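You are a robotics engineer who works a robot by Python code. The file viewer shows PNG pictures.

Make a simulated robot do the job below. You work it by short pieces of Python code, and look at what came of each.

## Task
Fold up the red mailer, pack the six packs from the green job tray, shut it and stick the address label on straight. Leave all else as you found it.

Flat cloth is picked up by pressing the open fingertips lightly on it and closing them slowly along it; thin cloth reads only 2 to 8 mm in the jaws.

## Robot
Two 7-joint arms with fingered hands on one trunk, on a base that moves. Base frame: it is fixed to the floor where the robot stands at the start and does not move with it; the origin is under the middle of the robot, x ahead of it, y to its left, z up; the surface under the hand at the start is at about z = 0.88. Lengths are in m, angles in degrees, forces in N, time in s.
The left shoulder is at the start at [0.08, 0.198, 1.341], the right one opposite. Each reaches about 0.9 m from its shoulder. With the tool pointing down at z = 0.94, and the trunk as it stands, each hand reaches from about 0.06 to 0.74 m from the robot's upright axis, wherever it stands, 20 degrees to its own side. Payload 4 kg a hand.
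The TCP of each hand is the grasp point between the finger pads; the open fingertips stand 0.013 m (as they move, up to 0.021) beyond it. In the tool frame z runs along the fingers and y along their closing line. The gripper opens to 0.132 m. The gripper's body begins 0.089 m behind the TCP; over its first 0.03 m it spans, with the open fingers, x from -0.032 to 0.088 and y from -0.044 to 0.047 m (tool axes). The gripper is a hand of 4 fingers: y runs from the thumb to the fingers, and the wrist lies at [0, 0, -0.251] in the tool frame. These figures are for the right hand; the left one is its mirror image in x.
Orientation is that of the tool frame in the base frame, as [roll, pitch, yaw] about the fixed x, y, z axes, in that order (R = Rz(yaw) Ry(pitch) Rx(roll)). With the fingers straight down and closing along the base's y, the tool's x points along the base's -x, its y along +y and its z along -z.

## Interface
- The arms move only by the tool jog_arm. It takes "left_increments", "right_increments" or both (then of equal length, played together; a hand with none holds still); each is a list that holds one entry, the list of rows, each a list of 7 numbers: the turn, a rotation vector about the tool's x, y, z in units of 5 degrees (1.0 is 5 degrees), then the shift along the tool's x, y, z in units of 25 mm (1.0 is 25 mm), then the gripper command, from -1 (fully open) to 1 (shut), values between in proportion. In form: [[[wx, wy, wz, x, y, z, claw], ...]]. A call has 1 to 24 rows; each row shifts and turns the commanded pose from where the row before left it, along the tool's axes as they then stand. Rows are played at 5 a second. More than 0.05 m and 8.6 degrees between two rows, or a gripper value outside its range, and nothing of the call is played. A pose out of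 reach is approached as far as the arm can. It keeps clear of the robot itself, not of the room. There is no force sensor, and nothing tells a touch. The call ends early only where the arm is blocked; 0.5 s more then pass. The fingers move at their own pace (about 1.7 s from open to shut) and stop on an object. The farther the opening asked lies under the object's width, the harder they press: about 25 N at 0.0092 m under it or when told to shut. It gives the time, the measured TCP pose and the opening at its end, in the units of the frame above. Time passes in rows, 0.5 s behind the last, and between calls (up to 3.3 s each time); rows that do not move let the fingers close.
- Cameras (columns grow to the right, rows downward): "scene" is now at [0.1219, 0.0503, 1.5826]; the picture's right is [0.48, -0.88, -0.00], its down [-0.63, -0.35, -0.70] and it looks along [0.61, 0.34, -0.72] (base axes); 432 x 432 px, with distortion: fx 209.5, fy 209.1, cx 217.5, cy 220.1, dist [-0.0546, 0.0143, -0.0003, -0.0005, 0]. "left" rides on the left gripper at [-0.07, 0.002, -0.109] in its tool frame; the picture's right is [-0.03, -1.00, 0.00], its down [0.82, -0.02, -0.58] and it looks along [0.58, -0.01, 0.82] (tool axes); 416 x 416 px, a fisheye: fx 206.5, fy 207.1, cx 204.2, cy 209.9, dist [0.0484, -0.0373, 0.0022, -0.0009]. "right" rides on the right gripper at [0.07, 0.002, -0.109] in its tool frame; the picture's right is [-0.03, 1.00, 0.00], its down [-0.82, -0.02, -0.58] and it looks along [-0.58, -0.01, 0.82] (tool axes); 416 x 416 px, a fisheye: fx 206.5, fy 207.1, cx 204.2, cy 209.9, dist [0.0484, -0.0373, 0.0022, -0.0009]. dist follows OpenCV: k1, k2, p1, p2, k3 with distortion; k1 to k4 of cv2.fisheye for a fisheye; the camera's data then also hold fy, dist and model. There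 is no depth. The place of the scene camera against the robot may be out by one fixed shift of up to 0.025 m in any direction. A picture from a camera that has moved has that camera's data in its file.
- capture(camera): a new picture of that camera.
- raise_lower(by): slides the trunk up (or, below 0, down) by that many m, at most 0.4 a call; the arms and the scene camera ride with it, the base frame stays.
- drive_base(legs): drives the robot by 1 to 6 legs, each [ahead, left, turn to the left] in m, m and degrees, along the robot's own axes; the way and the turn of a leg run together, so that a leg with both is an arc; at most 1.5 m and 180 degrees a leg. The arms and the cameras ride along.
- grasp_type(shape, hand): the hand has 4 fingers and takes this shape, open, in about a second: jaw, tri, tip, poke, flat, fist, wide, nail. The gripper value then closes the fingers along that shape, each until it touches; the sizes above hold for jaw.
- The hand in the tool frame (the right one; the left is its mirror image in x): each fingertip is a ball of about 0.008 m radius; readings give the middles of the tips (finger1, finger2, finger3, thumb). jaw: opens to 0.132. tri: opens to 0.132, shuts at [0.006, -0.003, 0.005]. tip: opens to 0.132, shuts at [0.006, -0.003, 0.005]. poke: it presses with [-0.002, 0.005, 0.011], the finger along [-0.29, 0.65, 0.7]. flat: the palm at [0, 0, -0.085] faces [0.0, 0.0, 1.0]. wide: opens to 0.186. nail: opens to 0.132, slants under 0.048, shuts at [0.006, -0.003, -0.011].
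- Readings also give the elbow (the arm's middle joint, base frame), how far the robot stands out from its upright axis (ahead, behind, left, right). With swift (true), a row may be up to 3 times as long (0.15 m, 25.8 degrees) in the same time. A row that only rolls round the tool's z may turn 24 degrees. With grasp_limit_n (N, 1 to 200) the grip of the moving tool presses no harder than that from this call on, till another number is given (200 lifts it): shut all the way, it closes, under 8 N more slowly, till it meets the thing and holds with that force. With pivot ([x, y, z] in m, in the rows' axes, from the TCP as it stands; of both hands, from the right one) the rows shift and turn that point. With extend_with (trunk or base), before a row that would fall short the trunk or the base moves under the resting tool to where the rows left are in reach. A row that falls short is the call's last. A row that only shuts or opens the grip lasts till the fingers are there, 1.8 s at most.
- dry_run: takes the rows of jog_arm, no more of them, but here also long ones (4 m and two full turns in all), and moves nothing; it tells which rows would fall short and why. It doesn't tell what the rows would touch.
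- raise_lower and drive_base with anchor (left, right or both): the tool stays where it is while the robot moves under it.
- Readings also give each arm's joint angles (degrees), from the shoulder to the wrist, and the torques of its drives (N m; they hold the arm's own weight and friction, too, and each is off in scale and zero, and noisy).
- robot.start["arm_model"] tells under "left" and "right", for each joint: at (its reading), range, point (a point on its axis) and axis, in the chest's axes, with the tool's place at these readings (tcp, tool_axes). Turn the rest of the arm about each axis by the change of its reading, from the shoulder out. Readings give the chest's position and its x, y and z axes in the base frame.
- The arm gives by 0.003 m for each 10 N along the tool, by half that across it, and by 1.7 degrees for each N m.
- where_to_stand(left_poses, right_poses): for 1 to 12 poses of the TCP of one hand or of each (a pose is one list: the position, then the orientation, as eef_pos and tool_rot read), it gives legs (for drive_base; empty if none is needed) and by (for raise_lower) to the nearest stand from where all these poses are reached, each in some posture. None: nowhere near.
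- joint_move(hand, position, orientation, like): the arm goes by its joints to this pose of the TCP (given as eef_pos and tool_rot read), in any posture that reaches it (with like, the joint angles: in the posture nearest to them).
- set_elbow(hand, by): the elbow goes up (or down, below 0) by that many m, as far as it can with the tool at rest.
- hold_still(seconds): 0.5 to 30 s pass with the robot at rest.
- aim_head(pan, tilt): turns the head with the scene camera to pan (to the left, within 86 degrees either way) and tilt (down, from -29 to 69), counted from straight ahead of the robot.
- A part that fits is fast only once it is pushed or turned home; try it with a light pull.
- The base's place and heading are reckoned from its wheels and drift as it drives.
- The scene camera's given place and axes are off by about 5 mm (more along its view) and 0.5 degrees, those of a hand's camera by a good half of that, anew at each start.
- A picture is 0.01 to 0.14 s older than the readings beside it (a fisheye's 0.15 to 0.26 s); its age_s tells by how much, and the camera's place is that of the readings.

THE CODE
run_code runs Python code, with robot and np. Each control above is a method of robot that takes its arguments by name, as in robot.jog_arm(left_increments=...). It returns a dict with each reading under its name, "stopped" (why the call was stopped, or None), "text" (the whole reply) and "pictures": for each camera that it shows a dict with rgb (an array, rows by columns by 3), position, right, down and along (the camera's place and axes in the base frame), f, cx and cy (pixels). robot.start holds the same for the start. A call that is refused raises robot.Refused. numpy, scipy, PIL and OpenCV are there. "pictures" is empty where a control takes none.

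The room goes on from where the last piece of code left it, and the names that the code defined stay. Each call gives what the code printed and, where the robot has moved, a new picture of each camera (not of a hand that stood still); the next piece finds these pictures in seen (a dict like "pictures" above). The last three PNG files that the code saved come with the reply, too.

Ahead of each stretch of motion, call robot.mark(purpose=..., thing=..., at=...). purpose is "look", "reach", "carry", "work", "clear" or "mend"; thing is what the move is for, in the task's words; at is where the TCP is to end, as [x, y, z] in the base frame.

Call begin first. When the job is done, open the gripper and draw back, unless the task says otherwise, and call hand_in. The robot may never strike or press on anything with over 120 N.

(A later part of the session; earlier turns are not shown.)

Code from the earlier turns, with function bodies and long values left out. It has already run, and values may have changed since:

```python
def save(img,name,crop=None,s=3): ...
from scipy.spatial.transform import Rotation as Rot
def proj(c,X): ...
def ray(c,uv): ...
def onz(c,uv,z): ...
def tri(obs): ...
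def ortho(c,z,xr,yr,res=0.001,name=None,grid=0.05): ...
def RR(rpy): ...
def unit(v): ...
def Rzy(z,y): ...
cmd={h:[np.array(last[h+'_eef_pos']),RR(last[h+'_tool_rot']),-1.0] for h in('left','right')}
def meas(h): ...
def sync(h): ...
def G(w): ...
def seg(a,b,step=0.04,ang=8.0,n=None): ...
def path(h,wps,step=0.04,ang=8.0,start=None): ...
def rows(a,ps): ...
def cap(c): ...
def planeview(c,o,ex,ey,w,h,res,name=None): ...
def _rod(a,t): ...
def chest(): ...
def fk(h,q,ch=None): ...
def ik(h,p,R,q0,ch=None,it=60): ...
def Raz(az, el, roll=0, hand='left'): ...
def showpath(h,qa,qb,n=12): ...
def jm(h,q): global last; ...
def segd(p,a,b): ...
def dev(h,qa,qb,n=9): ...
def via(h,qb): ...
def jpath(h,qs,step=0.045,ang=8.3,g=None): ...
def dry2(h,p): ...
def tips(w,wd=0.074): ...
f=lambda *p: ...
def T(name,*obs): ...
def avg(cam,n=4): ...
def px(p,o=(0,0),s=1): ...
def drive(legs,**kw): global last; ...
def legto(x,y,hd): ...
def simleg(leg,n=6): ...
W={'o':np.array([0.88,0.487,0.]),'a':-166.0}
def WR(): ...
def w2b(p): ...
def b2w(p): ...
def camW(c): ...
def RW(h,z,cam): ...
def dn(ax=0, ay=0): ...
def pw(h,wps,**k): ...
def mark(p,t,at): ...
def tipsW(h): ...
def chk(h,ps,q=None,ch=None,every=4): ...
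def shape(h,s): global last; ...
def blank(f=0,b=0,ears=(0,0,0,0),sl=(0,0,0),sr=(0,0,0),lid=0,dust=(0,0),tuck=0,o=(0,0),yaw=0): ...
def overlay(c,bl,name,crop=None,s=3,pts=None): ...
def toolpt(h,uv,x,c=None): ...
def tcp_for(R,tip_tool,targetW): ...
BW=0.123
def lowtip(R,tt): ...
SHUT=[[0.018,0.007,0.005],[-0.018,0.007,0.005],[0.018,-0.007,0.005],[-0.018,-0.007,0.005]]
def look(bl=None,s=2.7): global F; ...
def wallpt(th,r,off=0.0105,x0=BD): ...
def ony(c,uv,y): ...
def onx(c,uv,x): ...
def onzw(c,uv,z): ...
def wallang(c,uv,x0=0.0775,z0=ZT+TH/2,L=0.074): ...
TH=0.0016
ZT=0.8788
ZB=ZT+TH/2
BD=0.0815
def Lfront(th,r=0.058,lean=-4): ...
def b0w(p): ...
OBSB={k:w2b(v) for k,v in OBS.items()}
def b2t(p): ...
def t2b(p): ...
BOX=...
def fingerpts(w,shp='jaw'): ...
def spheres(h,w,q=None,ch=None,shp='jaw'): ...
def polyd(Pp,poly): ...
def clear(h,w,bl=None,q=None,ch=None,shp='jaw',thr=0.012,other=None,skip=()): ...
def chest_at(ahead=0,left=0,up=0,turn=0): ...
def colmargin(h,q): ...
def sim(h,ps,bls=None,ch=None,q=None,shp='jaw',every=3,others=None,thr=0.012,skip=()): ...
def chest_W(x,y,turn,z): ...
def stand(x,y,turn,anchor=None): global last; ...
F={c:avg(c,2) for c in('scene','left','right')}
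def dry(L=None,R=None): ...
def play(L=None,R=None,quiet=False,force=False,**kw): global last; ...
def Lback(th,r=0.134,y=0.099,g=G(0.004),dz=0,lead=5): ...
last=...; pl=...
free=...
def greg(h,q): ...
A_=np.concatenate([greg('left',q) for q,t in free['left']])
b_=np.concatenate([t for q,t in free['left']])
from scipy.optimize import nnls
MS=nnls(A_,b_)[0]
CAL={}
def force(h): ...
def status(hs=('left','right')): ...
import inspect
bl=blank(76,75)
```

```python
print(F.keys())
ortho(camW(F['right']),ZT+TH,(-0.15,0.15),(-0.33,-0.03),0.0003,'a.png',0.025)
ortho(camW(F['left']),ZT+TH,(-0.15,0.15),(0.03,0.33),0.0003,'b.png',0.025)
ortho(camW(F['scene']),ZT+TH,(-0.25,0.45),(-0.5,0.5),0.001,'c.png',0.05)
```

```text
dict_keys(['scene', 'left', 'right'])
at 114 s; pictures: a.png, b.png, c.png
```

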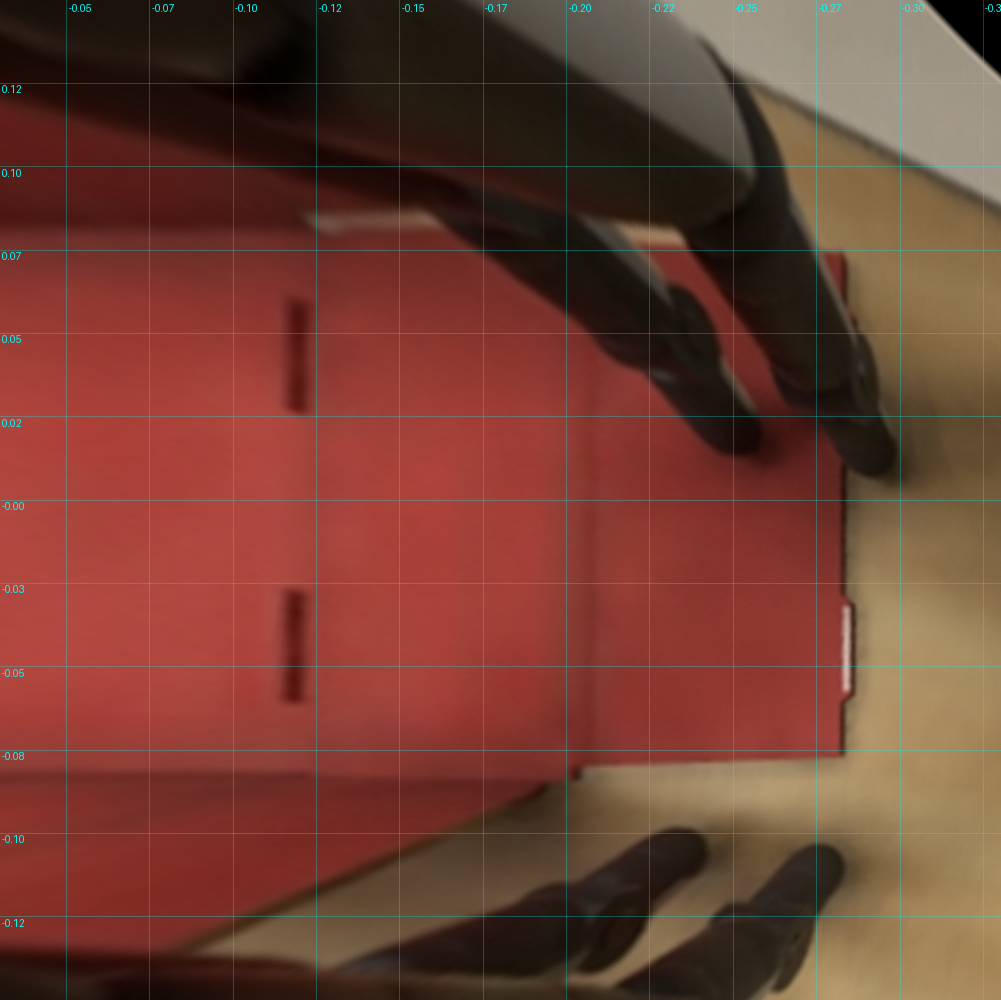

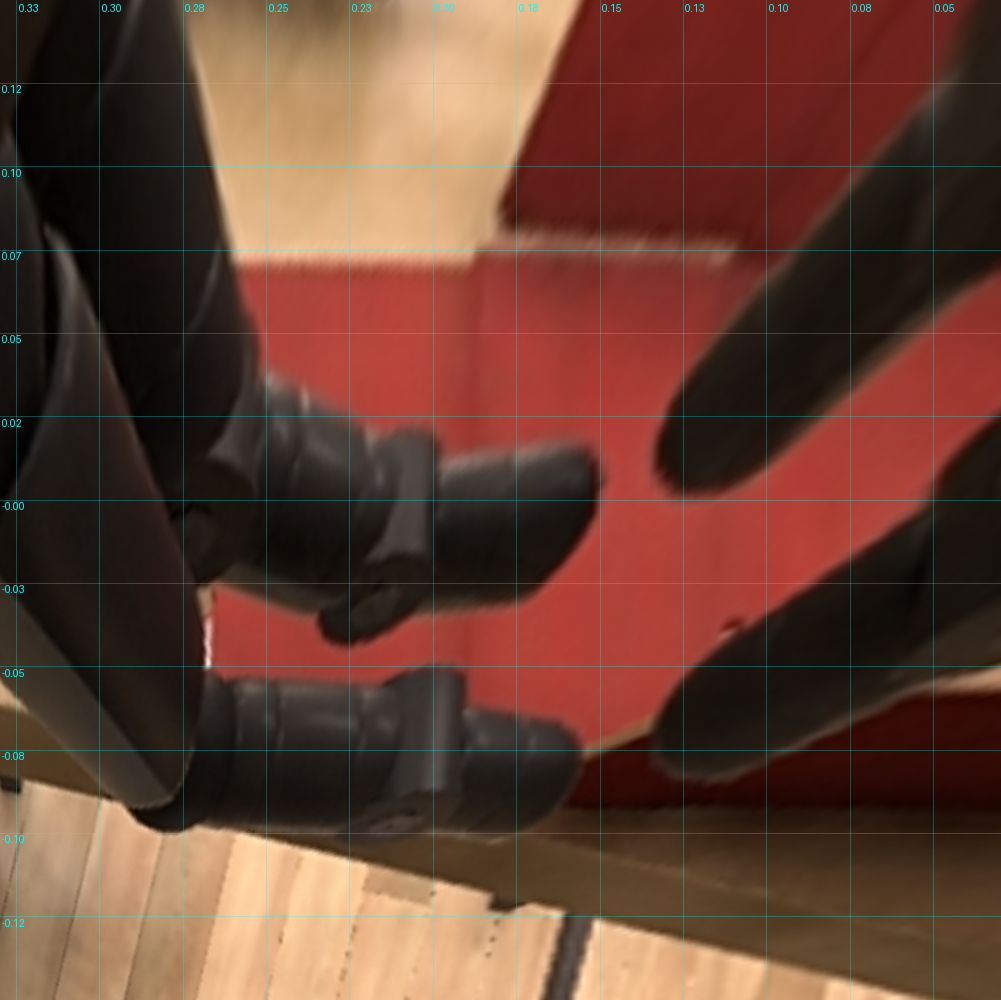

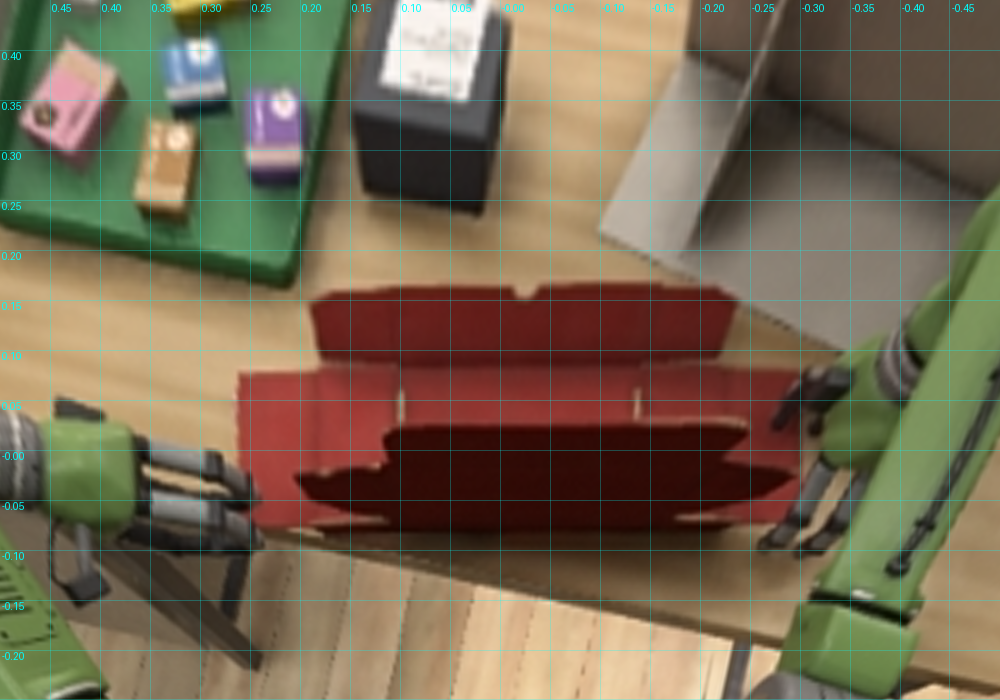

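```python
W['o']=w2b([-0.002,-0.008,0])
am=robot.start['arm_model']
for h in ['left','right']:
    m=am[h]
    print(h, m.keys() if isinstance(m,dict) else type(m))
    js=m['joints'] if 'joints' in m else m
    try:
        print([j['range'] for j in js])
    except Exception as e: print(e, m)
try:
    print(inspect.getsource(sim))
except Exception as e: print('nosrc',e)
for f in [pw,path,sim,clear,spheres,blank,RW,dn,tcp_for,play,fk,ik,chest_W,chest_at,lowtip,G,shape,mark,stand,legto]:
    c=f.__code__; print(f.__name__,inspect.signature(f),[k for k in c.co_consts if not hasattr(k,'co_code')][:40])
bl=blank(76,75)
print(type(bl), (bl.keys() if isinstance(bl,dict) else len(bl)))
print({k:np.round(v,3).tolist() for k,v in bl.items()} if isinstance(bl,dict) else bl[0])
print(SHUT)
```

```text
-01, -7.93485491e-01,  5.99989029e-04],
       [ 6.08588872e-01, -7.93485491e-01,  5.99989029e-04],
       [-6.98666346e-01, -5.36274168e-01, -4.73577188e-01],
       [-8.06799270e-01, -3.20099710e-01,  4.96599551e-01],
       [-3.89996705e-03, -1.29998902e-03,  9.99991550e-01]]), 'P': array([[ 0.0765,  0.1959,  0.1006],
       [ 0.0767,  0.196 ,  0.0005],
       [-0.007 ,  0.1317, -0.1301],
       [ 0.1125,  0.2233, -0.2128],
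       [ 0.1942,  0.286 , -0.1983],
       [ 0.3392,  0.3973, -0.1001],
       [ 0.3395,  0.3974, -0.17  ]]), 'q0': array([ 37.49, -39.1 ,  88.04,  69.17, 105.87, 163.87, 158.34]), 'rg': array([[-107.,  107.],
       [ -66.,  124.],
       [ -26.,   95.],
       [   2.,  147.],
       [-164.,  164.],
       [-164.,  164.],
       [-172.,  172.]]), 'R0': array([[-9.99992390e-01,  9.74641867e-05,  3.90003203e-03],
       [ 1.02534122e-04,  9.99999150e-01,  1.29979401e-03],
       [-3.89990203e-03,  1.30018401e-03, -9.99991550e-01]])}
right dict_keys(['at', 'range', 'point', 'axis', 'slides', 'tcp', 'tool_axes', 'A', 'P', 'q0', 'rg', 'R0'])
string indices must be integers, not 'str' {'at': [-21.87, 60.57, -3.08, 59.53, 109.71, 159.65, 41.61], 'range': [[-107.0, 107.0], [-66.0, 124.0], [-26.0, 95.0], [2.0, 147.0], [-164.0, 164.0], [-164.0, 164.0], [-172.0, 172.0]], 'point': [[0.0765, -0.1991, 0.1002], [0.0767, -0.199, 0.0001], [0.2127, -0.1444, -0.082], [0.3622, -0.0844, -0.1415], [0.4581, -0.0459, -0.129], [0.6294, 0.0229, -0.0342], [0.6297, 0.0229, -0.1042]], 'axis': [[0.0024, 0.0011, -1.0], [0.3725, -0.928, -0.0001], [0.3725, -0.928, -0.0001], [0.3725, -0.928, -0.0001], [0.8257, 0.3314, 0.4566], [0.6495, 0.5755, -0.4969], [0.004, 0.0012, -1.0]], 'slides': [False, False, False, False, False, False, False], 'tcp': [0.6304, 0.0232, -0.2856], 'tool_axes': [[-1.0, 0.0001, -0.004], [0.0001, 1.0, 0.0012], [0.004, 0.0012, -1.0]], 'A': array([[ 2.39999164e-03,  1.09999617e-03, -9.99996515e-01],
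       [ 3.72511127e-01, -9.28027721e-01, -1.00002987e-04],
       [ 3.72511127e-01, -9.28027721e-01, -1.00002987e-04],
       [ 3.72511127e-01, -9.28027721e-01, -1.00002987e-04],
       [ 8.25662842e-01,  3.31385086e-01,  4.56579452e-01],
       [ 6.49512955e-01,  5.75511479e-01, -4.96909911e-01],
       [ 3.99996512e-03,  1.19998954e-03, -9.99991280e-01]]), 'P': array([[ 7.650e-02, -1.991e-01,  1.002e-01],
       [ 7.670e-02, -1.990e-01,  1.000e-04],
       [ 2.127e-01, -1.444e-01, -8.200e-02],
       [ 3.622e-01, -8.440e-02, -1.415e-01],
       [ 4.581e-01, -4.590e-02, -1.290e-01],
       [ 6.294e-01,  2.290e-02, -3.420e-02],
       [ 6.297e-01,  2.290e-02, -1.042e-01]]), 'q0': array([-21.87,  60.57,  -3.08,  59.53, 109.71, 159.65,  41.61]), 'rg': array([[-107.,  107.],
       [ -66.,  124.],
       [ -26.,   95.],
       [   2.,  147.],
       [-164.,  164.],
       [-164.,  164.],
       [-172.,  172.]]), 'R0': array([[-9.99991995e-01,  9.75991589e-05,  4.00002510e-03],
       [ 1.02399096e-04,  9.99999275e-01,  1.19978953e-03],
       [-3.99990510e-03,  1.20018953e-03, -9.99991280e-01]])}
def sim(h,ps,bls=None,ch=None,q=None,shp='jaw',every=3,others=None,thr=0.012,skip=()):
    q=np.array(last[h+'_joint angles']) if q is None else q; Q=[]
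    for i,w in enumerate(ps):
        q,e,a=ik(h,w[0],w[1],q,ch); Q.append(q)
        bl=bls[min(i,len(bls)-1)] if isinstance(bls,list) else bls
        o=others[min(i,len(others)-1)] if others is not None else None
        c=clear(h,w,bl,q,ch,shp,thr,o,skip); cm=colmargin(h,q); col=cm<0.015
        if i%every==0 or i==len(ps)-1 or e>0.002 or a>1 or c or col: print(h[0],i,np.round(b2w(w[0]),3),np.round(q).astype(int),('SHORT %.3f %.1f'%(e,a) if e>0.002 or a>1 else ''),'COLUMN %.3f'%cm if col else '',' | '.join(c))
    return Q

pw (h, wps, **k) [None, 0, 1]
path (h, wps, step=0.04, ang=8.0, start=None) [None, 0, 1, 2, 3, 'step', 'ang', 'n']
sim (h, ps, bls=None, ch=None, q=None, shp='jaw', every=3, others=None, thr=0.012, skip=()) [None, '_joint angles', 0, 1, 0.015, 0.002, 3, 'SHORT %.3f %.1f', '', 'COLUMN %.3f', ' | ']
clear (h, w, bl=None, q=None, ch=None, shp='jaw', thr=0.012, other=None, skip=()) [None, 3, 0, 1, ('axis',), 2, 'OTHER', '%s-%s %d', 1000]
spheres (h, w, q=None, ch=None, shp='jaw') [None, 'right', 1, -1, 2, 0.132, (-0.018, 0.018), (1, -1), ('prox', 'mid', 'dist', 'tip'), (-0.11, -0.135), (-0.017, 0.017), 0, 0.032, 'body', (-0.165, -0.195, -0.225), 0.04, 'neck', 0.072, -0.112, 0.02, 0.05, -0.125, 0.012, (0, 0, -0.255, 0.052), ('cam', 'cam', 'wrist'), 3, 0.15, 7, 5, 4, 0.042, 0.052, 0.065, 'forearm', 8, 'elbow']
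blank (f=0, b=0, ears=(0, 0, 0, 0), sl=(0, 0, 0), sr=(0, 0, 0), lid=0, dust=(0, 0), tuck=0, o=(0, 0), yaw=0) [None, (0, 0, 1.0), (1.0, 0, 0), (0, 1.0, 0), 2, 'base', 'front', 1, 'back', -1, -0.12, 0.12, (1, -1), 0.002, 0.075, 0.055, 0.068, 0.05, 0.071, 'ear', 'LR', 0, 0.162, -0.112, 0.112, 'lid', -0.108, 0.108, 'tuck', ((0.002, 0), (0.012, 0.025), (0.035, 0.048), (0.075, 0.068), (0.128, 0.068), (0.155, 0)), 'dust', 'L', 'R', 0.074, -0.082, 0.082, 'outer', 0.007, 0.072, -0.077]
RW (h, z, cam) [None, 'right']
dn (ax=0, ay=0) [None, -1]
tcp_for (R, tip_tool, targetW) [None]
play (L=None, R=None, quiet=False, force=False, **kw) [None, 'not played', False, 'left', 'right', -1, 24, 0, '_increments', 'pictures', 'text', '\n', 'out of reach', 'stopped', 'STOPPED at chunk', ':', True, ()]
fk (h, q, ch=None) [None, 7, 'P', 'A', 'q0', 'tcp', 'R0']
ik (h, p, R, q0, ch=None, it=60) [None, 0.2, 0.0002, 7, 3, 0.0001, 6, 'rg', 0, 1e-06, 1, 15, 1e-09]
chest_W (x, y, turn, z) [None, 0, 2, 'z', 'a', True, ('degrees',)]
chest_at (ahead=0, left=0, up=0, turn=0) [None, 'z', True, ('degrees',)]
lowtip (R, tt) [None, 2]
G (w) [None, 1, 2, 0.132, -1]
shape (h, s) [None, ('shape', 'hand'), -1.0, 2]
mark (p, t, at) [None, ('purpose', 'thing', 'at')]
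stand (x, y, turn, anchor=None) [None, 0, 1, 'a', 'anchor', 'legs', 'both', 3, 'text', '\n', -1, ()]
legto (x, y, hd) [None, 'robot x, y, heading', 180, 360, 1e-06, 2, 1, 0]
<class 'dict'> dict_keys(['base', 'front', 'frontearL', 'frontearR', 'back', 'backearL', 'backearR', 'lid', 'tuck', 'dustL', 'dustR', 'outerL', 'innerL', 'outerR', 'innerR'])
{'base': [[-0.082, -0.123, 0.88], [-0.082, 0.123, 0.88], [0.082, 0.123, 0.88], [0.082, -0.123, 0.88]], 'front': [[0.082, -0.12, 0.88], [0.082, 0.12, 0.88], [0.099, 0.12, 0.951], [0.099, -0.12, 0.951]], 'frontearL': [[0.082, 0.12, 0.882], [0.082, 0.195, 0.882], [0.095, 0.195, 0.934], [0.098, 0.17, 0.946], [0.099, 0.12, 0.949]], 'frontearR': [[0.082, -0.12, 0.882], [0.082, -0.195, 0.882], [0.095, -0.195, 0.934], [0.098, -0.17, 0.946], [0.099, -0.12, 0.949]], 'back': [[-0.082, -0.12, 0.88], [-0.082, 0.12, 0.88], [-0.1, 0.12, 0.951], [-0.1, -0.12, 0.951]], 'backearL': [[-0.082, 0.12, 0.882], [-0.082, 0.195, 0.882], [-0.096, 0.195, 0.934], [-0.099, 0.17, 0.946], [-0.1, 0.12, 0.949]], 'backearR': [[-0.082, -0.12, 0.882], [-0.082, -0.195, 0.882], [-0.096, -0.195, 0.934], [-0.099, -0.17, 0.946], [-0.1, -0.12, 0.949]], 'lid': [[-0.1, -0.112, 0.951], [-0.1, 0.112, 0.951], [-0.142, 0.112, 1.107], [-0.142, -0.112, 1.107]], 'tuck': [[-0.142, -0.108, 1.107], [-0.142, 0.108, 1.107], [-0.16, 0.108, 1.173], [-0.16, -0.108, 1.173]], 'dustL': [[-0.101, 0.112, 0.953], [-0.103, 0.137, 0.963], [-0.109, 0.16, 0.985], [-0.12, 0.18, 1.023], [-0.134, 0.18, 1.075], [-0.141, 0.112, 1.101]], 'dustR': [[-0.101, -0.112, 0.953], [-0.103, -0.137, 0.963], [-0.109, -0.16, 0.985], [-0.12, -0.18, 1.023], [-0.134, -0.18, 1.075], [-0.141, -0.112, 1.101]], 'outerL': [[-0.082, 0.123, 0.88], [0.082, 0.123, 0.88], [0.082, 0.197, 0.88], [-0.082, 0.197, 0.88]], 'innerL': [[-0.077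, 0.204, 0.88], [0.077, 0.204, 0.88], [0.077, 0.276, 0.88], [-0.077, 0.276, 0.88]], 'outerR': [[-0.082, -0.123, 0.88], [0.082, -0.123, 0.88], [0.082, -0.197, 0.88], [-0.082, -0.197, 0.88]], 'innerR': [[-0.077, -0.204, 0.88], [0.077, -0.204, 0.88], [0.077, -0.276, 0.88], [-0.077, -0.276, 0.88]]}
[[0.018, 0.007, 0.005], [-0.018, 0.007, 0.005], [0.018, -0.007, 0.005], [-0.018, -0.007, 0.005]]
at 114 s; pictures: none, as the robot has not moved
```

```python
print('W origin in T',b2t(W['o']),'chest T',b2t(np.array(last['chest position'])))
print({k:np.round(b2t(np.array(v)),3).tolist() for k,v in OBSB.items()}); print(BOX)
cF=b2w(t2b([-0.094,0.0,0]))[:2]; print('final centre W',cF)
def boxpose(c,yaw):
    Rz=Rot.from_euler('z',yaw,degrees=True); return np.r_[c,0],Rz
def turnpath(pW,R0,g,n=26,yawF=-193.7):
    ps=[];bls=[]
    for i in range(1,n+1):
        s=i/n; yaw=yawF*s; u=min(1,s/0.17); u=u*u*(3-2*u); c=cF*u
        o,Rz=boxpose(c,yaw)
        ps.append([w2b(o+Rz.apply(pW)),Rz*R0,g]); bls.append(blank(86,75,o=c,yaw=yaw))
    return ps,bls
for lean,yy in [(20,-0.09),(28,-0.085),(35,-0.07)]:
    print('lean',lean)
    R0=RW('right',dn(-4,lean),(0,-1,0)); pW=np.array([BD+0.05*np.cos(np.radians(86)),yy,ZT+TH+0.054])
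    ps,bls=turnpath(pW,R0,1)
    q=sim('right',[[w2b(pW),R0,1]],blank(86,75),skip=('front',))[-1]
    sim('right',ps,bls,q=q,skip=('front',),every=5)
```

```text
W origin in T [-0.00187163  0.00993209  0.        ] chest T [-0.51089187 -0.06180317  1.3297    ]
{'card': [[0.414, -0.052, 0.878], [0.316, -0.481, 0.878], [0.16, -0.445, 1.15], [0.258, -0.016, 1.15]], 'rib1': [[0.394, -0.139, 0.88], [0.213, -0.098, 0.88], [0.291, -0.116, 1.06]], 'rib2': [[0.336, -0.393, 0.88], [0.155, -0.352, 0.88], [0.233, -0.369, 1.06]]}
{'table': ((-0.131, 0.5), (-0.49, 0.57), (0.85, 0.8788)), 'disp': ((0.208, 0.325), (0.095, 0.22), (0.87, 0.955)), 'tray': ((0.1, 0.47), (0.262, 0.575), (0.87, 0.915))}
final centre W [-0.09185953  0.01217   ]
lean 20
r 0 [ 0.085 -0.09   0.934] [   2   24   38   42   73 -138 -124]   dist-frontearR 8 | forearm-lid 3 | forearm-tuck 3 | forearm-dustR -9
r 0 [ 0.061 -0.099  0.934] [   4   13   47   47   75 -140 -115]   dist-frontearR 8 | forearm-dustR -12
r 1 [ 0.02  -0.104  0.934] [   5   -2   57   55   77 -142 -107]   dist-frontearR 8 | forearm-dustR -9
r 2 [-0.025 -0.106  0.934] [   6  -16   64   65   77 -142 -100]   dist-frontearR 8 | forearm-dustR 12
r 3 [-0.061 -0.108  0.934] [   6  -28   68   74   75 -140  -95]   dist-frontearR 8
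r 4 [-0.079 -0.111  0.934] [   7  -34   69   81   72 -137  -90]  COLUMN 0.011 dist-frontearR 8
r 5 [-0.095 -0.112  0.934] [   6  -40   68   87   68 -133  -86]  COLUMN 0.010 dist-frontearR 8
r 6 [-0.111 -0.11   0.934] [   5  -45   68   93   63 -129  -81]  COLUMN 0.012 dist-frontearR 8
r 7 [-0.126 -0.107  0.934] [   3  -50   67   99   58 -125  -75]   dist-frontearR 8
r 8 [-0.142 -0.101  0.934] [   0  -54   65  104   53 -121  -68]   dist-frontearR 8
r 9 [-0.156 -0.094  0.934] [  -5  -58   64  108   47 -117  -59]   dist-frontearR 8
r 10 [-0.169 -0.085  0.934] [ -11  -62   63  111   40 -114  -48]   dist-frontearR 8
r 11 [-0.181 -0.074  0.934] [ -19  -64   64  113   34 -112  -35]   dist-frontearR 8
r 12 [-0.191 -0.061  0.934] [ -28  -66   65  112   29 -113  -20]   dist-frontearR 8
r 13 [-0.2   -0.048  0.934] [ -36  -66   67  110   26 -117   -4]   dist-frontearR 8
r 14 [-0.207 -0.033  0.934] [ -43  -66   71  106   25 -121   12]   dist-frontearR 8
r 15 [-0.212 -0.018  0.934] [ -49  -65   75  100   26 -126   27]   dist-frontearR 8
r 16 [-0.215 -0.002  0.934] [ -53  -63   80   92   27 -131   41]   dist-frontearR 8
r 17 [-0.216  0.014  0.934] [ -55  -61   85   84   29 -135   54]   dist-frontearR 8
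r 18 [-0.214  0.03   0.934] [ -57  -57   89   74   32 -139   65]   dist-frontearR 8
r 19 [-0.211  0.046  0.934] [ -58  -52   93   65   35 -142   76]   dist-frontearR 8
r 20 [-0.206  0.061  0.934] [ -58  -46   95   55   37 -145   86]   dist-frontearR 8
r 21 [-0.198  0.075  0.934] [ -57  -38   95   47   41 -148   95]   dist-frontearR 8
r 22 [-0.189  0.088  0.934] [ -56  -31   95   38   43 -149  103]   dist-frontearR 8
r 23 [-0.179  0.1    0.934] [ -55  -23   94   29   45 -149  110]   dist-frontearR 8
r 24 [-0.167  0.111  0.934] [ -53  -15   91   22   46 -149  116]   dist-frontearR 8
r 25 [-0.153  0.12   0.934] [ -52   -7   88   16   47 -148  122]   dist-frontearR 8
lean 28
r 0 [ 0.085 -0.085  0.934] [   5   24   37   40   80 -136 -127]   forearm-dustR -6
r 0 [ 0.061 -0.094  0.934] [   7   13   46   47   81 -137 -119]   forearm-dustR -10
r 1 [ 0.021 -0.099  0.934] [   8   -3   55   57   82 -138 -111]   forearm-dustR 1
r 4 [-0.076 -0.107  0.934] [  11  -36   65   85   74 -129  -98]  COLUMN 0.011 
r 5 [-0.091 -0.108  0.934] [  11  -41   64   92   69 -125  -94]  COLUMN 0.000 
r 6 [-0.107 -0.107  0.934] [   9  -47   62   99   64 -120  -90]  COLUMN 0.000 
r 7 [-0.122 -0.104  0.934] [   7  -52   61  105   57 -114  -85]  COLUMN 0.006 
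r 10 [-0.164 -0.084  0.934] [-12 -63  56 118  32 -99 -55]   
r 15 [-0.208 -0.021  0.934] [ -56  -63   70  101   16 -126   33]   
r 20 [-0.204  0.056  0.934] [ -61  -41   93   50   37 -152   93]   
r 25 [-0.154  0.115  0.934] [ -53    2   84    5   49 -153  128]   
lean 35
r 0 [ 0.085 -0.07   0.934] [   6   24   36   39   84 -133 -129]   forearm-dustR -8
r 0 [ 0.063 -0.079  0.934] [   8   12   44   47   85 -133 -122]   forearm-dustR -10
r 1 [ 0.025 -0.084  0.934] [  10   -3   53   57   85 -133 -115]   forearm-dustR 5
r 4 [-0.067 -0.095  0.934] [  13  -36   61   87   75 -122 -104]  COLUMN 0.012 
r 5 [-0.081 -0.097  0.934] [  12  -42   60   94   70 -116 -101]  COLUMN 0.000 
r 6 [-0.095 -0.098  0.934] [  11  -47   59  101   64 -110  -97]  COLUMN 0.000 
r 7 [-0.109 -0.097  0.934] [   8  -52   57  107   56 -103  -92]  COLUMN 0.001 
r 8 [-0.123 -0.093  0.934] [  4 -57  54 113  48 -96 -85]  COLUMN 0.014 
r 10 [-0.149 -0.082  0.934] [-13 -64  52 120  26 -86 -60]   
r 15 [-0.194 -0.028  0.934] [ -59  -60   66  102    8 -124   34]   
r 20 [-0.198  0.042  0.934] [ -63  -38   90   47   36 -158   98]   
r 25 [-0.158  0.1    0.934] [ -53    6   79    2   56 -164  138]
at 114 s; pictures: none, as the robot has not moved
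```

```python
def chest_T(x,y,turn,z):
    return np.r_[t2b([x,y,0])[:2],z],Rot.from_euler('z',-167.1+turn,degrees=True).as_matrix()
def mind(h,w,bl,q,ch,skip=(),shp='jaw',only=None):
    S,N=spheres(h,w,q,ch,shp); Pw=b2w(S[:,:3]); best=(9,'')
    for k,v in bl.items():
        if k in skip: continue
        d=polyd(Pw,v)-S[:,3]; i=np.argmin(d)
        if d[i]<best[0]: best=(d[i],N[i]+'-'+k)
    for k,v in OBSB.items():
        d=polyd(S[:,:3],v)-S[:,3]; i=np.argmin(d)
        if d[i]<best[0]: best=(d[i],N[i]+'-'+k)
    return round(best[0]*1000),best[1]
qR=np.array(last['right_joint angles']); qL=np.array(last['left_joint angles'])
for z in (1.33,1.38,1.42):
  for lean in (10,20,30,45):
    R0=RW('right',dn(-2,lean),(0,-1,0)); pW=np.array([BD+0.004,-0.097,ZT+TH+0.054])
    ch=chest_T(-0.511,-0.062,13.3,z)
    q,e,a=ik('right',w2b(pW),R0,qR,ch)
    print(z,lean,np.round(q).astype(int),round(e,4),mind('right',[w2b(pW),R0,1],blank(86,75),q,ch,skip=('front','frontearR','base')))
```

```text
1.33 10 [  -1   22   39   46   64 -140 -122] 0.0 (-15, 'forearm-dustR')
1.33 20 [   3   22   39   44   73 -137 -125] 0.0 (-9, 'forearm-dustR')
1.33 30 [   8   23   37   42   81 -135 -129] 0.0 (-4, 'forearm-dustR')
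1.33 45 [  13   26   33   36   93 -131 -137] 0.0 (3, 'forearm-dustR')
1.38 10 [  -1   24   30   48   57 -130 -130] 0.0 (-15, 'forearm-tuck')
1.38 20 [   3   24   30   46   66 -128 -134] 0.0 (7, 'forearm-tuck')
1.38 30 [   8   25   28   43   74 -126 -139] 0.0 (19, 'forearm-dustR')
1.38 45 [  13   30   22   35   86 -123 -147] 0.0 (11, 'wrist-card')
1.42 10 [  -1   26   23   47   52 -121 -136] 0.0 (-15, 'forearm-tuck')
1.42 20 [   3   26   22   45   61 -120 -141] 0.0 (6, 'forearm-tuck')
1.42 30 [   8   28   20   42   69 -118 -146] 0.0001 (23, 'wrist-card')
1.42 45 [  13   36   12   32   81 -115 -157] 0.0001 (11, 'wrist-card')
at 114 s; pictures: none, as the robot has not moved
```

```python
W1=dict(W)
W2={'o':t2b([-0.092,0,0]),'a':-167.1}
def bx(near=76,far=75,eL=(0,0),eR=(0,0),sl=(0,0,0),sr=(0,0,0),lid=0,dust=(0,0),tuck=0,o=(0,0),yaw=0):
    # lid away from the robot; eL,eR=(near,far) ears; all in the robot's left/right
    return blank(near,far,ears=(eR[0],eL[0],eR[1],eL[1]),sl=sr,sr=sl,lid=lid,dust=dust[::-1],tuck=tuck,o=o,yaw=180+yaw)
def O(h,th,psi):
    s=1 if h=='left' else -1; p=np.radians(psi); Rx=Rot.from_euler('x',s*th,degrees=True)
    return RW(h,Rx.apply([np.cos(p),-s*np.sin(p),0]),Rx.apply([-np.sin(p),-s*np.cos(p),0]))
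def inner_pt(h,a,k,r,X,n=0,sp=None):
    # point on the inner panel: outer angle a, kink k, r from the inner hinge, n off its outer face
    s=1 if h=='left' else -1; d=lambda t:np.array([0,s*np.cos(np.radians(t)),np.sin(np.radians(t))])
    sp=k/2 if sp is None else sp
    return np.array([X,s*BW,ZB])+0.074*d(a)+0.007*d(a+sp)+r*d(a+k)+n*d(a+k-90)
W.update(W2)
keys=[('pinch0',inner_pt('left',0,0,0.04,-0.062),O('left',0,20)),('pinch1',inner_pt('left',20,80,0.04,-0.062),O('left',100,20)),('pinch2',inner_pt('left',92,38,0.04,-0.062),O('left',130,20)),
 ('roll0',[0,0.2,0.97],O('left',30,75)),('roll1',[0,0.12,0.92],O('left',70,85)),('earN0',[-0.12,0.18,0.92],O('left',45,80)),('earF0',[0.12,0.18,0.92],O('left',45,80)),('earF1',[0.05,0.06,0.92],O('left',45,80))]
for x in(-0.52,-0.57,-0.62):
  for z in(1.30,1.40):
    ch=chest_W(x,0,0,z); print('stand',x,z)
    for nm,p,R in keys:
        q,e,a=ik('left',w2b(p),R,[20,-20,50,60,90,-130,-40],ch,150); print('   ',nm,np.round(q).astype(int),round(e,3),round(a,1),round(colmargin('left',q),3))
W.update(W1)
```

```text
stand -0.52 1.3
    pinch0 [ 43 -39  33  80 119 -75 -87] 0.0 0.0 0.013
    pinch1 [ -9 -47  23 124 -13 -37 -68] 0.0 0.0 0.054
    pinch2 [-48 -38  31 114 -42 -81 -45] 0.0 0.0 0.16
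    roll0 [  30   -8   59   53  115 -137  -41] 0.0 0.0 0.109
    roll1 [   1   -9   62   62   75 -139  -29] 0.0 0.0 0.069
    earN0 [  30  -37   69   74  108 -147  -39] 0.0 0.0 0.019
    earF0 [  17   26   33   38   87 -120  -56] 0.0 0.0 0.184
    earF1 [   5   -1   49   58   84 -116  -44] 0.0 0.0 0.098
stand -0.52 1.4
    pinch0 [  43  -23   19   61  128  -80 -103] 0.0 0.0 0.068
    pinch1 [ -9 -40  12 111 -36 -21 -51] 0.0 0.0 0.052
    pinch2 [-48 -34  22 102 -52 -73 -30] 0.0 0.0 0.153
    roll0 [  30   -2   42   50  105 -126  -60] 0.0 0.0 0.125
    roll1 [   1   -6   45   64   61 -120  -46] 0.0 0.0 0.078
    earN0 [  30  -29   50   73   93 -131  -60] 0.0 0.0 0.044
    earF0 [  17   35   15   30   78 -103  -77] 0.0 0.0 0.207
    earF1 [   5    4   34   53   77 -102  -61] 0.0 0.0 0.113
stand -0.57 1.3
    pinch0 [ 35 -31  31  76 118 -65 -89] 0.0 0.0 0.038
    pinch1 [ -7 -39  26 117  -6 -40 -73] 0.0 0.0 0.045
    pinch2 [-39 -31  31 109 -39 -73 -54] 0.0 0.0 0.127
    roll0 [  27    5   50   46  110 -130  -46] 0.0 0.0 0.139
    roll1 [   1    4   54   54   71 -134  -33] 0.0 0.0 0.109
    earN0 [  26  -25   64   68  104 -142  -40] 0.0 0.0 0.052
    earF0 [  16   46   16   26   81 -110  -67] 0.0 0.0 0.229
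    earF1 [   4   13   41   48   82 -112  -48] 0.0 0.0 0.137
stand -0.57 1.4
    pinch0 [  35  -15   16   57  130  -71 -108] 0.0 0.0 0.091
    pinch1 [ -7 -34  17 103 -25 -22 -62] 0.0 0.0 0.044
    pinch2 [-39 -27  22  97 -52 -64 -38] 0.0 0.0 0.121
    roll0 [  27   11   34   42  101 -120  -65] 0.0 0.0 0.154
    roll1 [   1    7   38   54   59 -116  -49] 0.0 0.0 0.115
    earN0 [  26  -18   46   66   90 -126  -60] 0.0 0.0 0.073
    earF0 [ 15  67 -15  14  73 -87 -93] 0.016 1.9 0.261
    earF1 [  4  19  26  42  75 -97 -66] 0.0 0.0 0.153
stand -0.62 1.3
    pinch0 [ 29 -22  28  71 117 -58 -91] 0.0 0.0 0.062
    pinch1 [ -5 -31  28 109  -3 -42 -75] 0.0 0.0 0.04
    pinch2 [-33 -23  31 102 -37 -68 -60] 0.0 0.0 0.1
    roll0 [  24   19   40   39  105 -124  -52] 0.0 0.0 0.172
    roll1 [   1   19   44   45   66 -128  -39] 0.0 0.0 0.15
    earN0 [  23  -13   58   61  100 -137  -42] 0.0 0.0 0.087
    earF0 [ 14  78 -16  13  74 -93 -83] 0.02 2.3 0.27
    earF1 [   4   29   30   37   78 -106  -55] 0.0 0.0 0.18
stand -0.62 1.4
    pinch0 [  29   -6   12   52  133  -65 -112] 0.0 0.0 0.115
    pinch1 [ -5 -26  19  96 -19 -23 -68] 0.0 0.0 0.038
    pinch2 [-33 -19  21  91 -51 -58 -44] 0.0 0.0 0.095
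    roll0 [  24   27   23   32   97 -113  -72] 0.0 0.0 0.192
    roll1 [   1   21   29   44   55 -109  -54] 0.0 0.0 0.156
    earN0 [  23   -7   41   59   88 -122  -62] 0.0 0.0 0.103
    earF0 [ 14  67 -14  15  70 -84 -91] 0.047 5.5 0.261
    earF1 [  4  39  11  28  73 -89 -75] 0.0 0.0 0.205
at 114 s; pictures: none, as the robot has not moved
```

```python
Rp=RW('right',dn(-4,27),(0,-1,0)); pP=np.array([BD+0.004,-0.097,ZT+TH+0.054])
zt=(WR().inv()*Rp).apply([0,0,1])
chA=chest_T(-0.511,-0.062,13.3,1.40)
up=np.array([0,0,0.07])
sR=[cmd['right'][0]+up,cmd['right'][1],cmd['right'][2]]; sL=[cmd['left'][0]+up,cmd['left'][1],cmd['left'][2]]
psR=pw('right',[([0.03,-0.2,0.995],None,None,{'step':0.045}),(pP-0.045*zt,Rp,G(0.045),{'step':0.035}),(pP,None,None,{'step':0.025})],start=sR)
psR=pw('right',[(pP-0.05*zt+[-0.01,-0.01,0.005],Rp,G(0.045),{'step':0.035}),(pP-0.025*zt,None,None,{'n':1}),(pP,None,None,{'n':1})],start=sR)
Q=sim('right',psR,blank(76,75),ch=chA,every=2)
psL=pw('left',[([-0.11,0.34,1.04],O('left',50,80),None)],start=sL)
QL=sim('left',psL,blank(76,75),ch=chA,every=2)
# after the drive
Tb=(-0.627,0.0,0.0); chB=chest_T(*Tb,1.40)
def carry(w,a,b):
    Rr=Rot.from_matrix(b[1]@a[1].T); return [b[0]+Rr.apply(w[0]-a[0]),Rr*w[1],w[2]]
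w0=carry(psR[-1],chA,chB); wl=carry(psL[-1],chA,chB)
c0=carry([W1['o'],WR(),0],chA,chB)
W.update(W2); cW=b2w(c0[0])[:2]; y0=(WR().inv()*c0[1]).as_euler('xyz',degrees=True)[2]; print('box in W2 after drive',cW,y0)
gl=(c0[1].inv().apply(w0[0]-c0[0]*[1,1,0]), c0[1].inv()*w0[1])
def turnpath(cW,y0,gl,n=24):
    ps=[];bls=[]
    for i in range(1,n+1):
        s=i/n; yaw=y0+(-180-y0)*s; u=np.clip((s-0.35)/0.65,0,1); c=cW*(1-u*u*(3-2*u))
        Rz=Rot.from_euler('z',yaw,degrees=True)
        ps.append([w2b(np.r_[c,0]+Rz.apply(gl[0])),WR()*Rz*gl[1],1.0]); bls.append(blank(86,75,o=c,yaw=yaw))
    return ps,bls
ps,bls=turnpath(cW,y0,gl)
oth=spheres('left',wl,QL[-1],chB)[0]
Q2=sim('right',ps,bls,ch=chB,q=Q[-1],skip=('front','frontearR'),others=[oth],thr=0.02)
# sweep of the blank against the things on the table and the left hand
def obsd(bl):
    P=[]
    for v in bl.values():
        for a,b in zip(v,np.roll(v,-1,0)): P+=[a+(b-a)*t for t in np.linspace(0,1,6)]
    P=np.array(P); Pb=np.array([w2b(p) for p in P]); Pt=b2t(Pb); o={}
    for k in('disp','tray'):
        b=np.array(BOX[k]); o[k]=np.linalg.norm(np.maximum(0,np.maximum(b[:,0]-Pt,Pt-b[:,1])),axis=1).min()
    for k,v in OBSB.items(): o[k]=polyd(Pb,v).min()
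    o['foot']=(Pb[:,0][Pb[:,2]<0.89]-0.66).min()
    o['L']=(np.linalg.norm(Pb[:,None]-oth[None,:,:3],axis=2)-oth[None,:,3]).min()
    return o
D=[obsd(b) for b in bls]; print({k:round(min(d[k] for d in D),3) for k in D[0]})
W.update(W1)
```

```text
r 0 [-0.025 -0.238  0.969] [  16   -5   51   64   69 -149 -127]   
r 2 [ 0.017 -0.195  0.975] [  13    5   48   54   74 -146 -126]   
r 4 [ 0.058 -0.151  0.981] [  11   17   40   45   77 -140 -129]   
r 6 [ 0.087 -0.108  0.957] [   7   28   27   41   73 -128 -137]   tip-front 11 | tip-frontearR 11
r 7 [ 0.085 -0.097  0.934] [   6   28   24   41   69 -123 -140]   tip-front 12
l 0 [-0.111  0.273  1.037] [  35  -34   82   56  121 -164  -34]   
l 2 [-0.11  0.34  1.04] [  43  -31   86   49  116 -164  -39]   
box in W2 after drive [-0.02297907 -0.04712206] 0.4000000000000043
r 0 [ 0.05  -0.154  0.934] [   8   20   30   47   70 -124 -133]   
r 3 [ 0.003 -0.174  0.934] [  11   -4   41   66   68 -120 -115]   
r 6 [-0.047 -0.174  0.934] [  10  -23   46   84   58 -110  -98]   
r 9 [-0.093 -0.154  0.934] [  0 -38  47  98  40 -97 -74]   
r 12 [-0.125 -0.11   0.934] [-22 -44  48 101  19 -95 -31]   
r 15 [-0.139 -0.05   0.934] [ -42  -37   54   88   12 -112   16]   
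r 18 [-0.132  0.013  0.934] [ -50  -20   57   64   19 -129   54]   
r 21 [-0.109  0.069  0.934] [ -51    5   51   38   26 -135   83]   
r 23 [-0.086  0.097  0.934] [ -49   26   39   22   28 -132   96]   
{'disp': np.float64(0.063), 'tray': np.float64(0.091), 'card': np.float64(0.145), 'rib1': np.float64(0.04), 'rib2': np.float64(0.133), 'foot': np.float64(0.029), 'L': np.float64(0.095)}
at 114 s; pictures: none, as the robot has not moved
```

```python
mark('reach','red mailer',pP)
last=robot.raise_lower(by=0.07); sync('left'); sync('right')
psR=pw('right',[(pP-0.05*zt+[-0.006,-0.01,0.005],Rp,G(0.05),{'step':0.035})])
psL=pw('left',[([-0.10,0.33,1.04],O('left',58,80),None,{'n':len(psR)})])
play(L=psL,R=psR)
look(blank(76,75))
```

```text
left W [-0.0977  0.3308  1.0383] err [ 2.3  0.8 -1.7] rot [ 0.4  0.  -0.1] w 0.0004 q [  37  -34   84   60  105 -158  -40] pushes [-4.9 -0.5  3.5]
right W [ 0.084  -0.1299  0.9858] err [ 1.4 -0.3  1.9] rot [-0.3 -0.2 -0.3] w 0.0492 q [  10   24   36   40   78 -136 -132] pushes [-1.  -0.2  0.9]
t 117.7 chestW [-0.511  0.05   1.397] stopped None
at 118 s; pictures: scene, right, left, a.png, b.png, c.png
```

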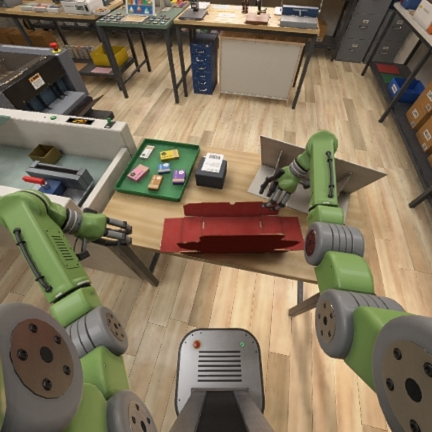

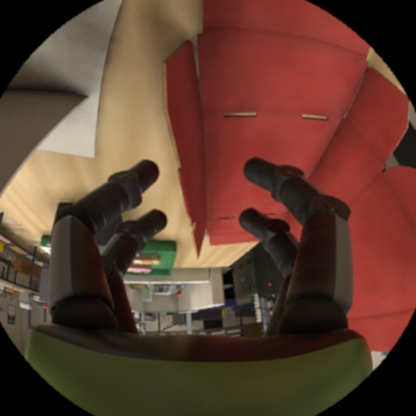

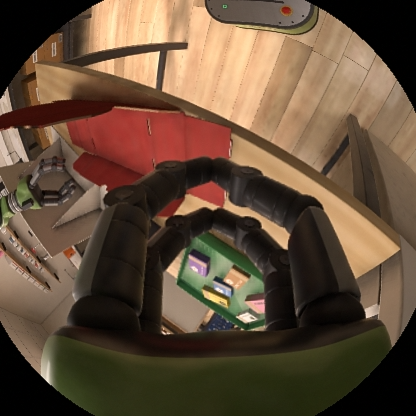

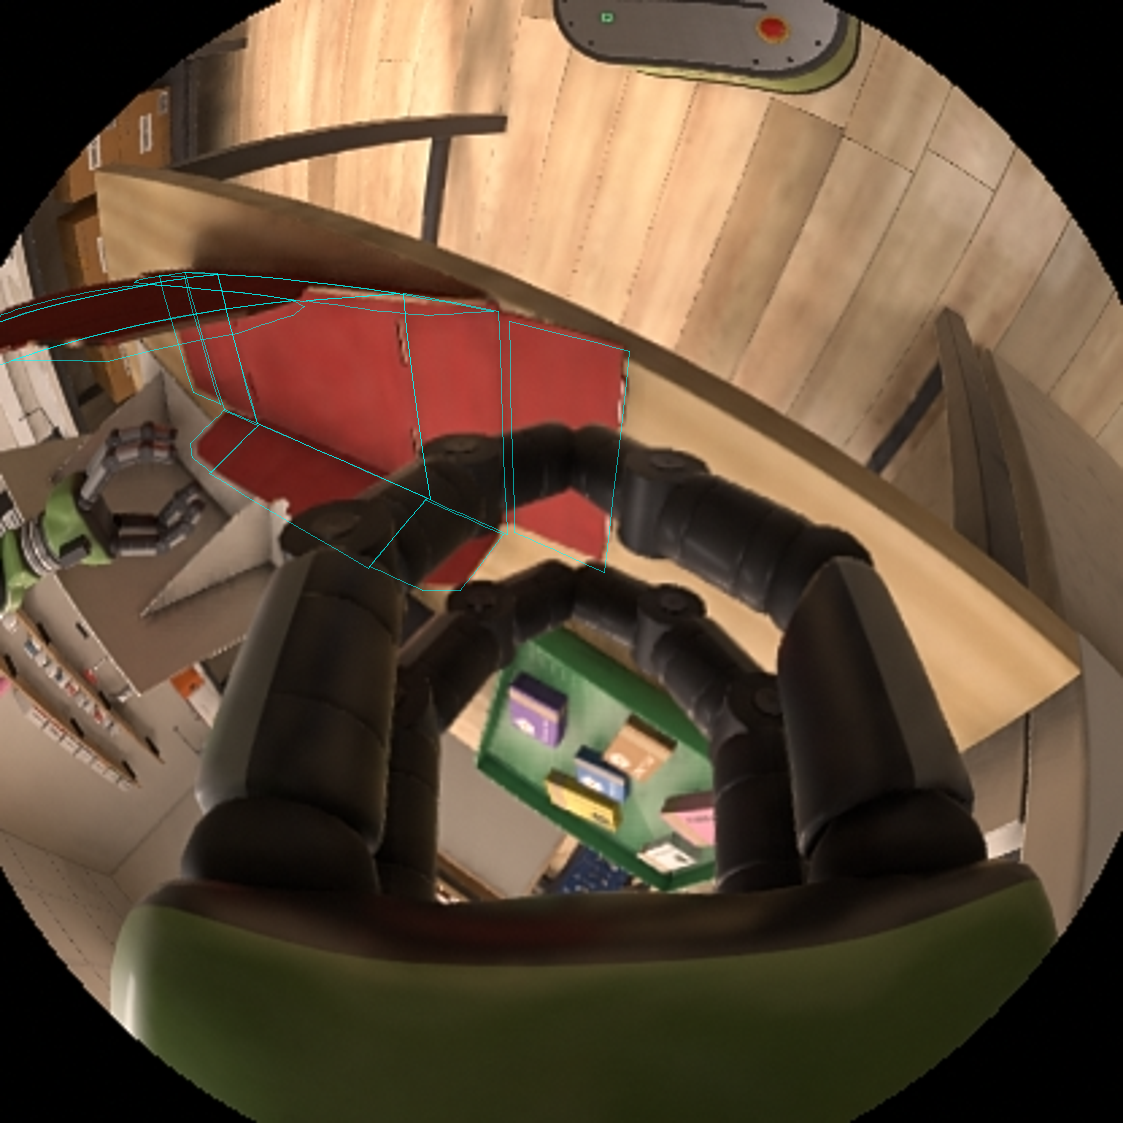

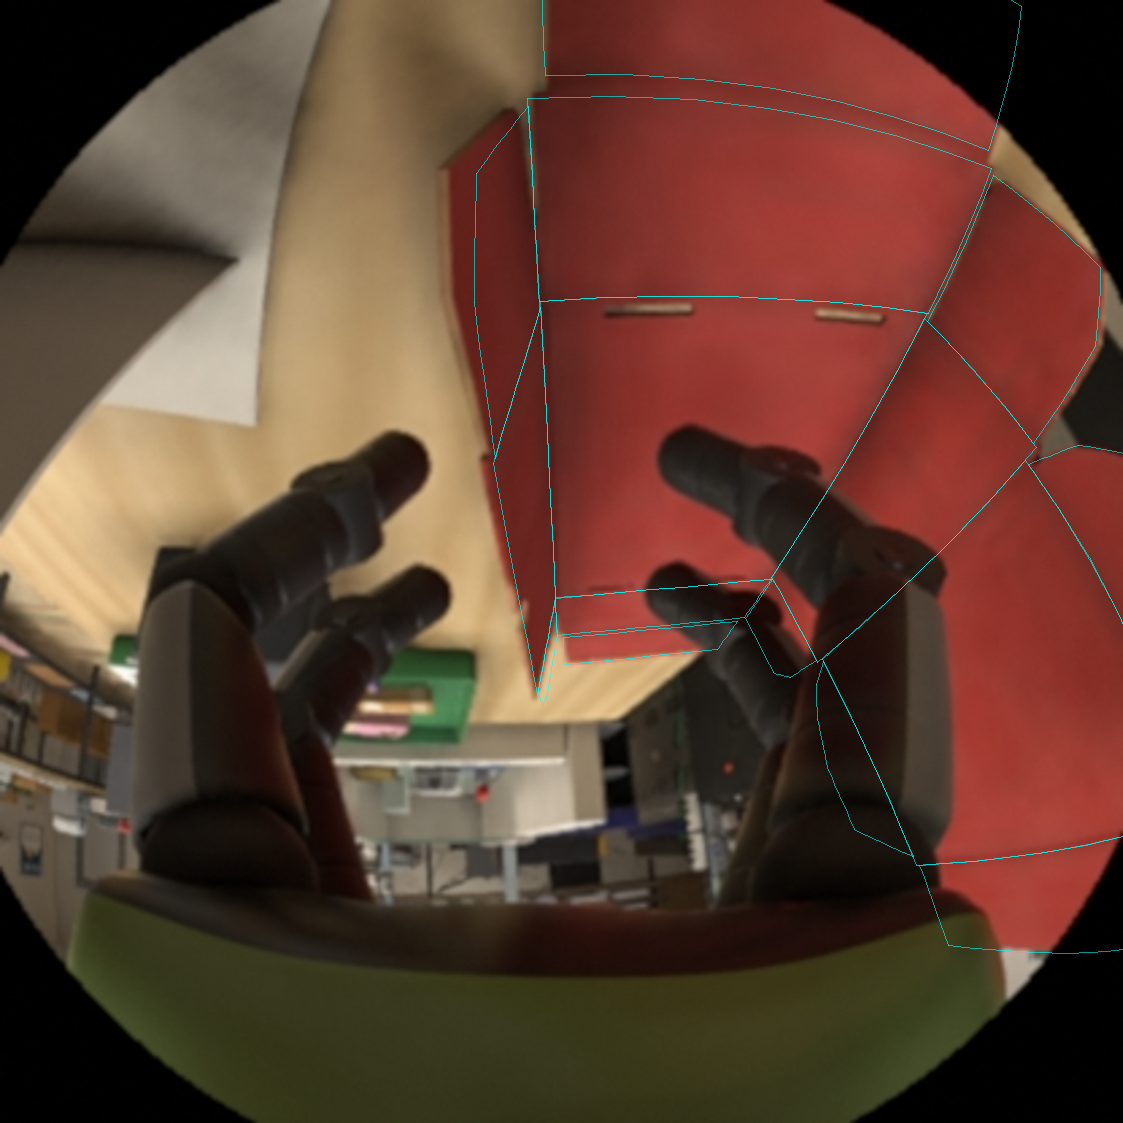

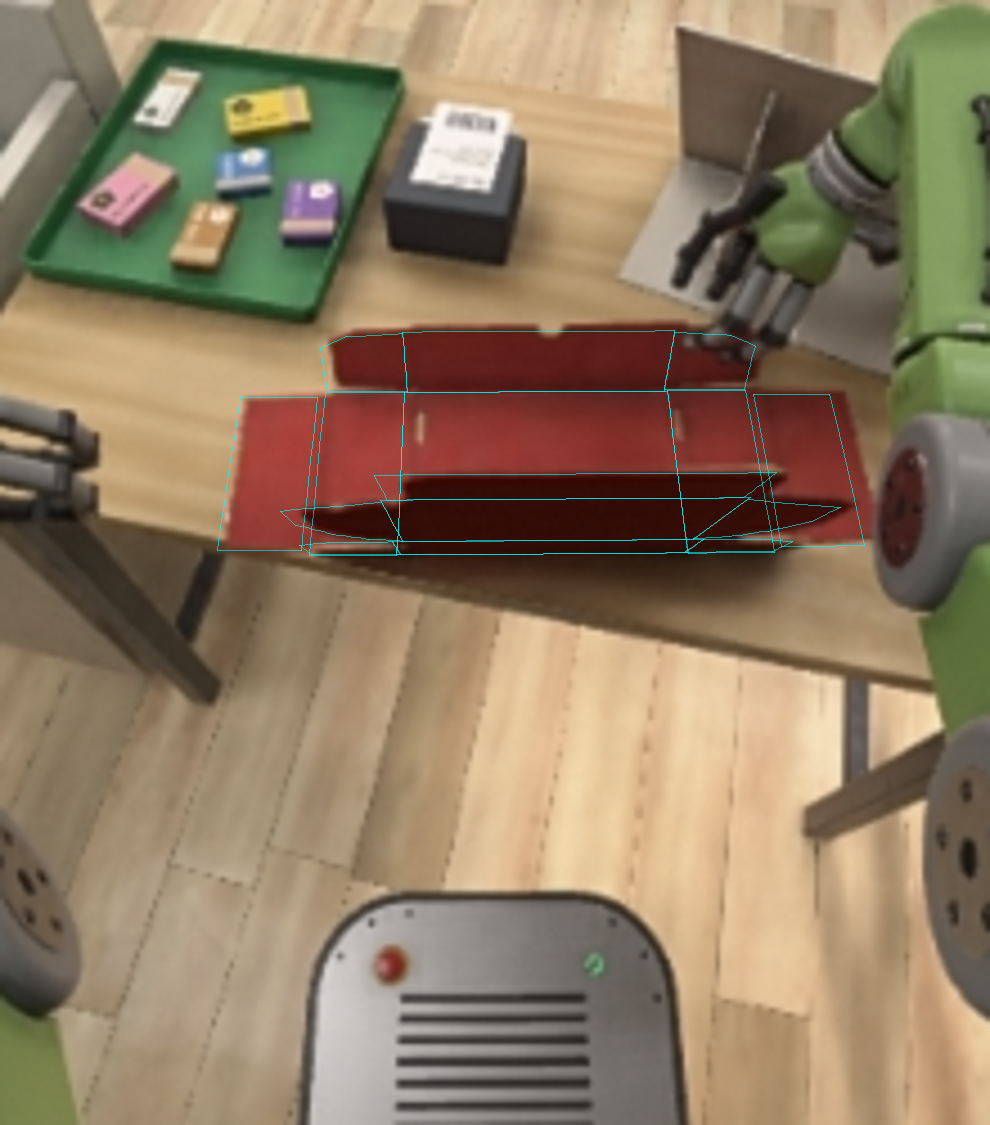

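```python
pP2=pP+[0.004,0,0]
psR=pw('right',[(pP2-0.025*zt,None,None,{'n':1}),(pP2,None,G(0.04),{'n':2}),(None,None,1.0,{'n':1})])
play(R=psR)
look(blank(82,75))
W.update(W2)
ortho(camW(F['left']),ZT,(-0.15,0.15),(0.05,0.65),0.0006,'a.png',0.025)
W.update(W1)
```

```text
right W [ 0.0906 -0.098   0.9371] err [ 1.1 -1.   2.7] rot [-0.2 -0.3 -0.2] w 0.0 q [   6   28   26   40   70 -124 -140] pushes [-1.   0.1  1.3]
t 121.6 chestW [-0.511  0.05   1.397] stopped None
at 122 s; pictures: scene, right, b.png, c.png, a.png
```

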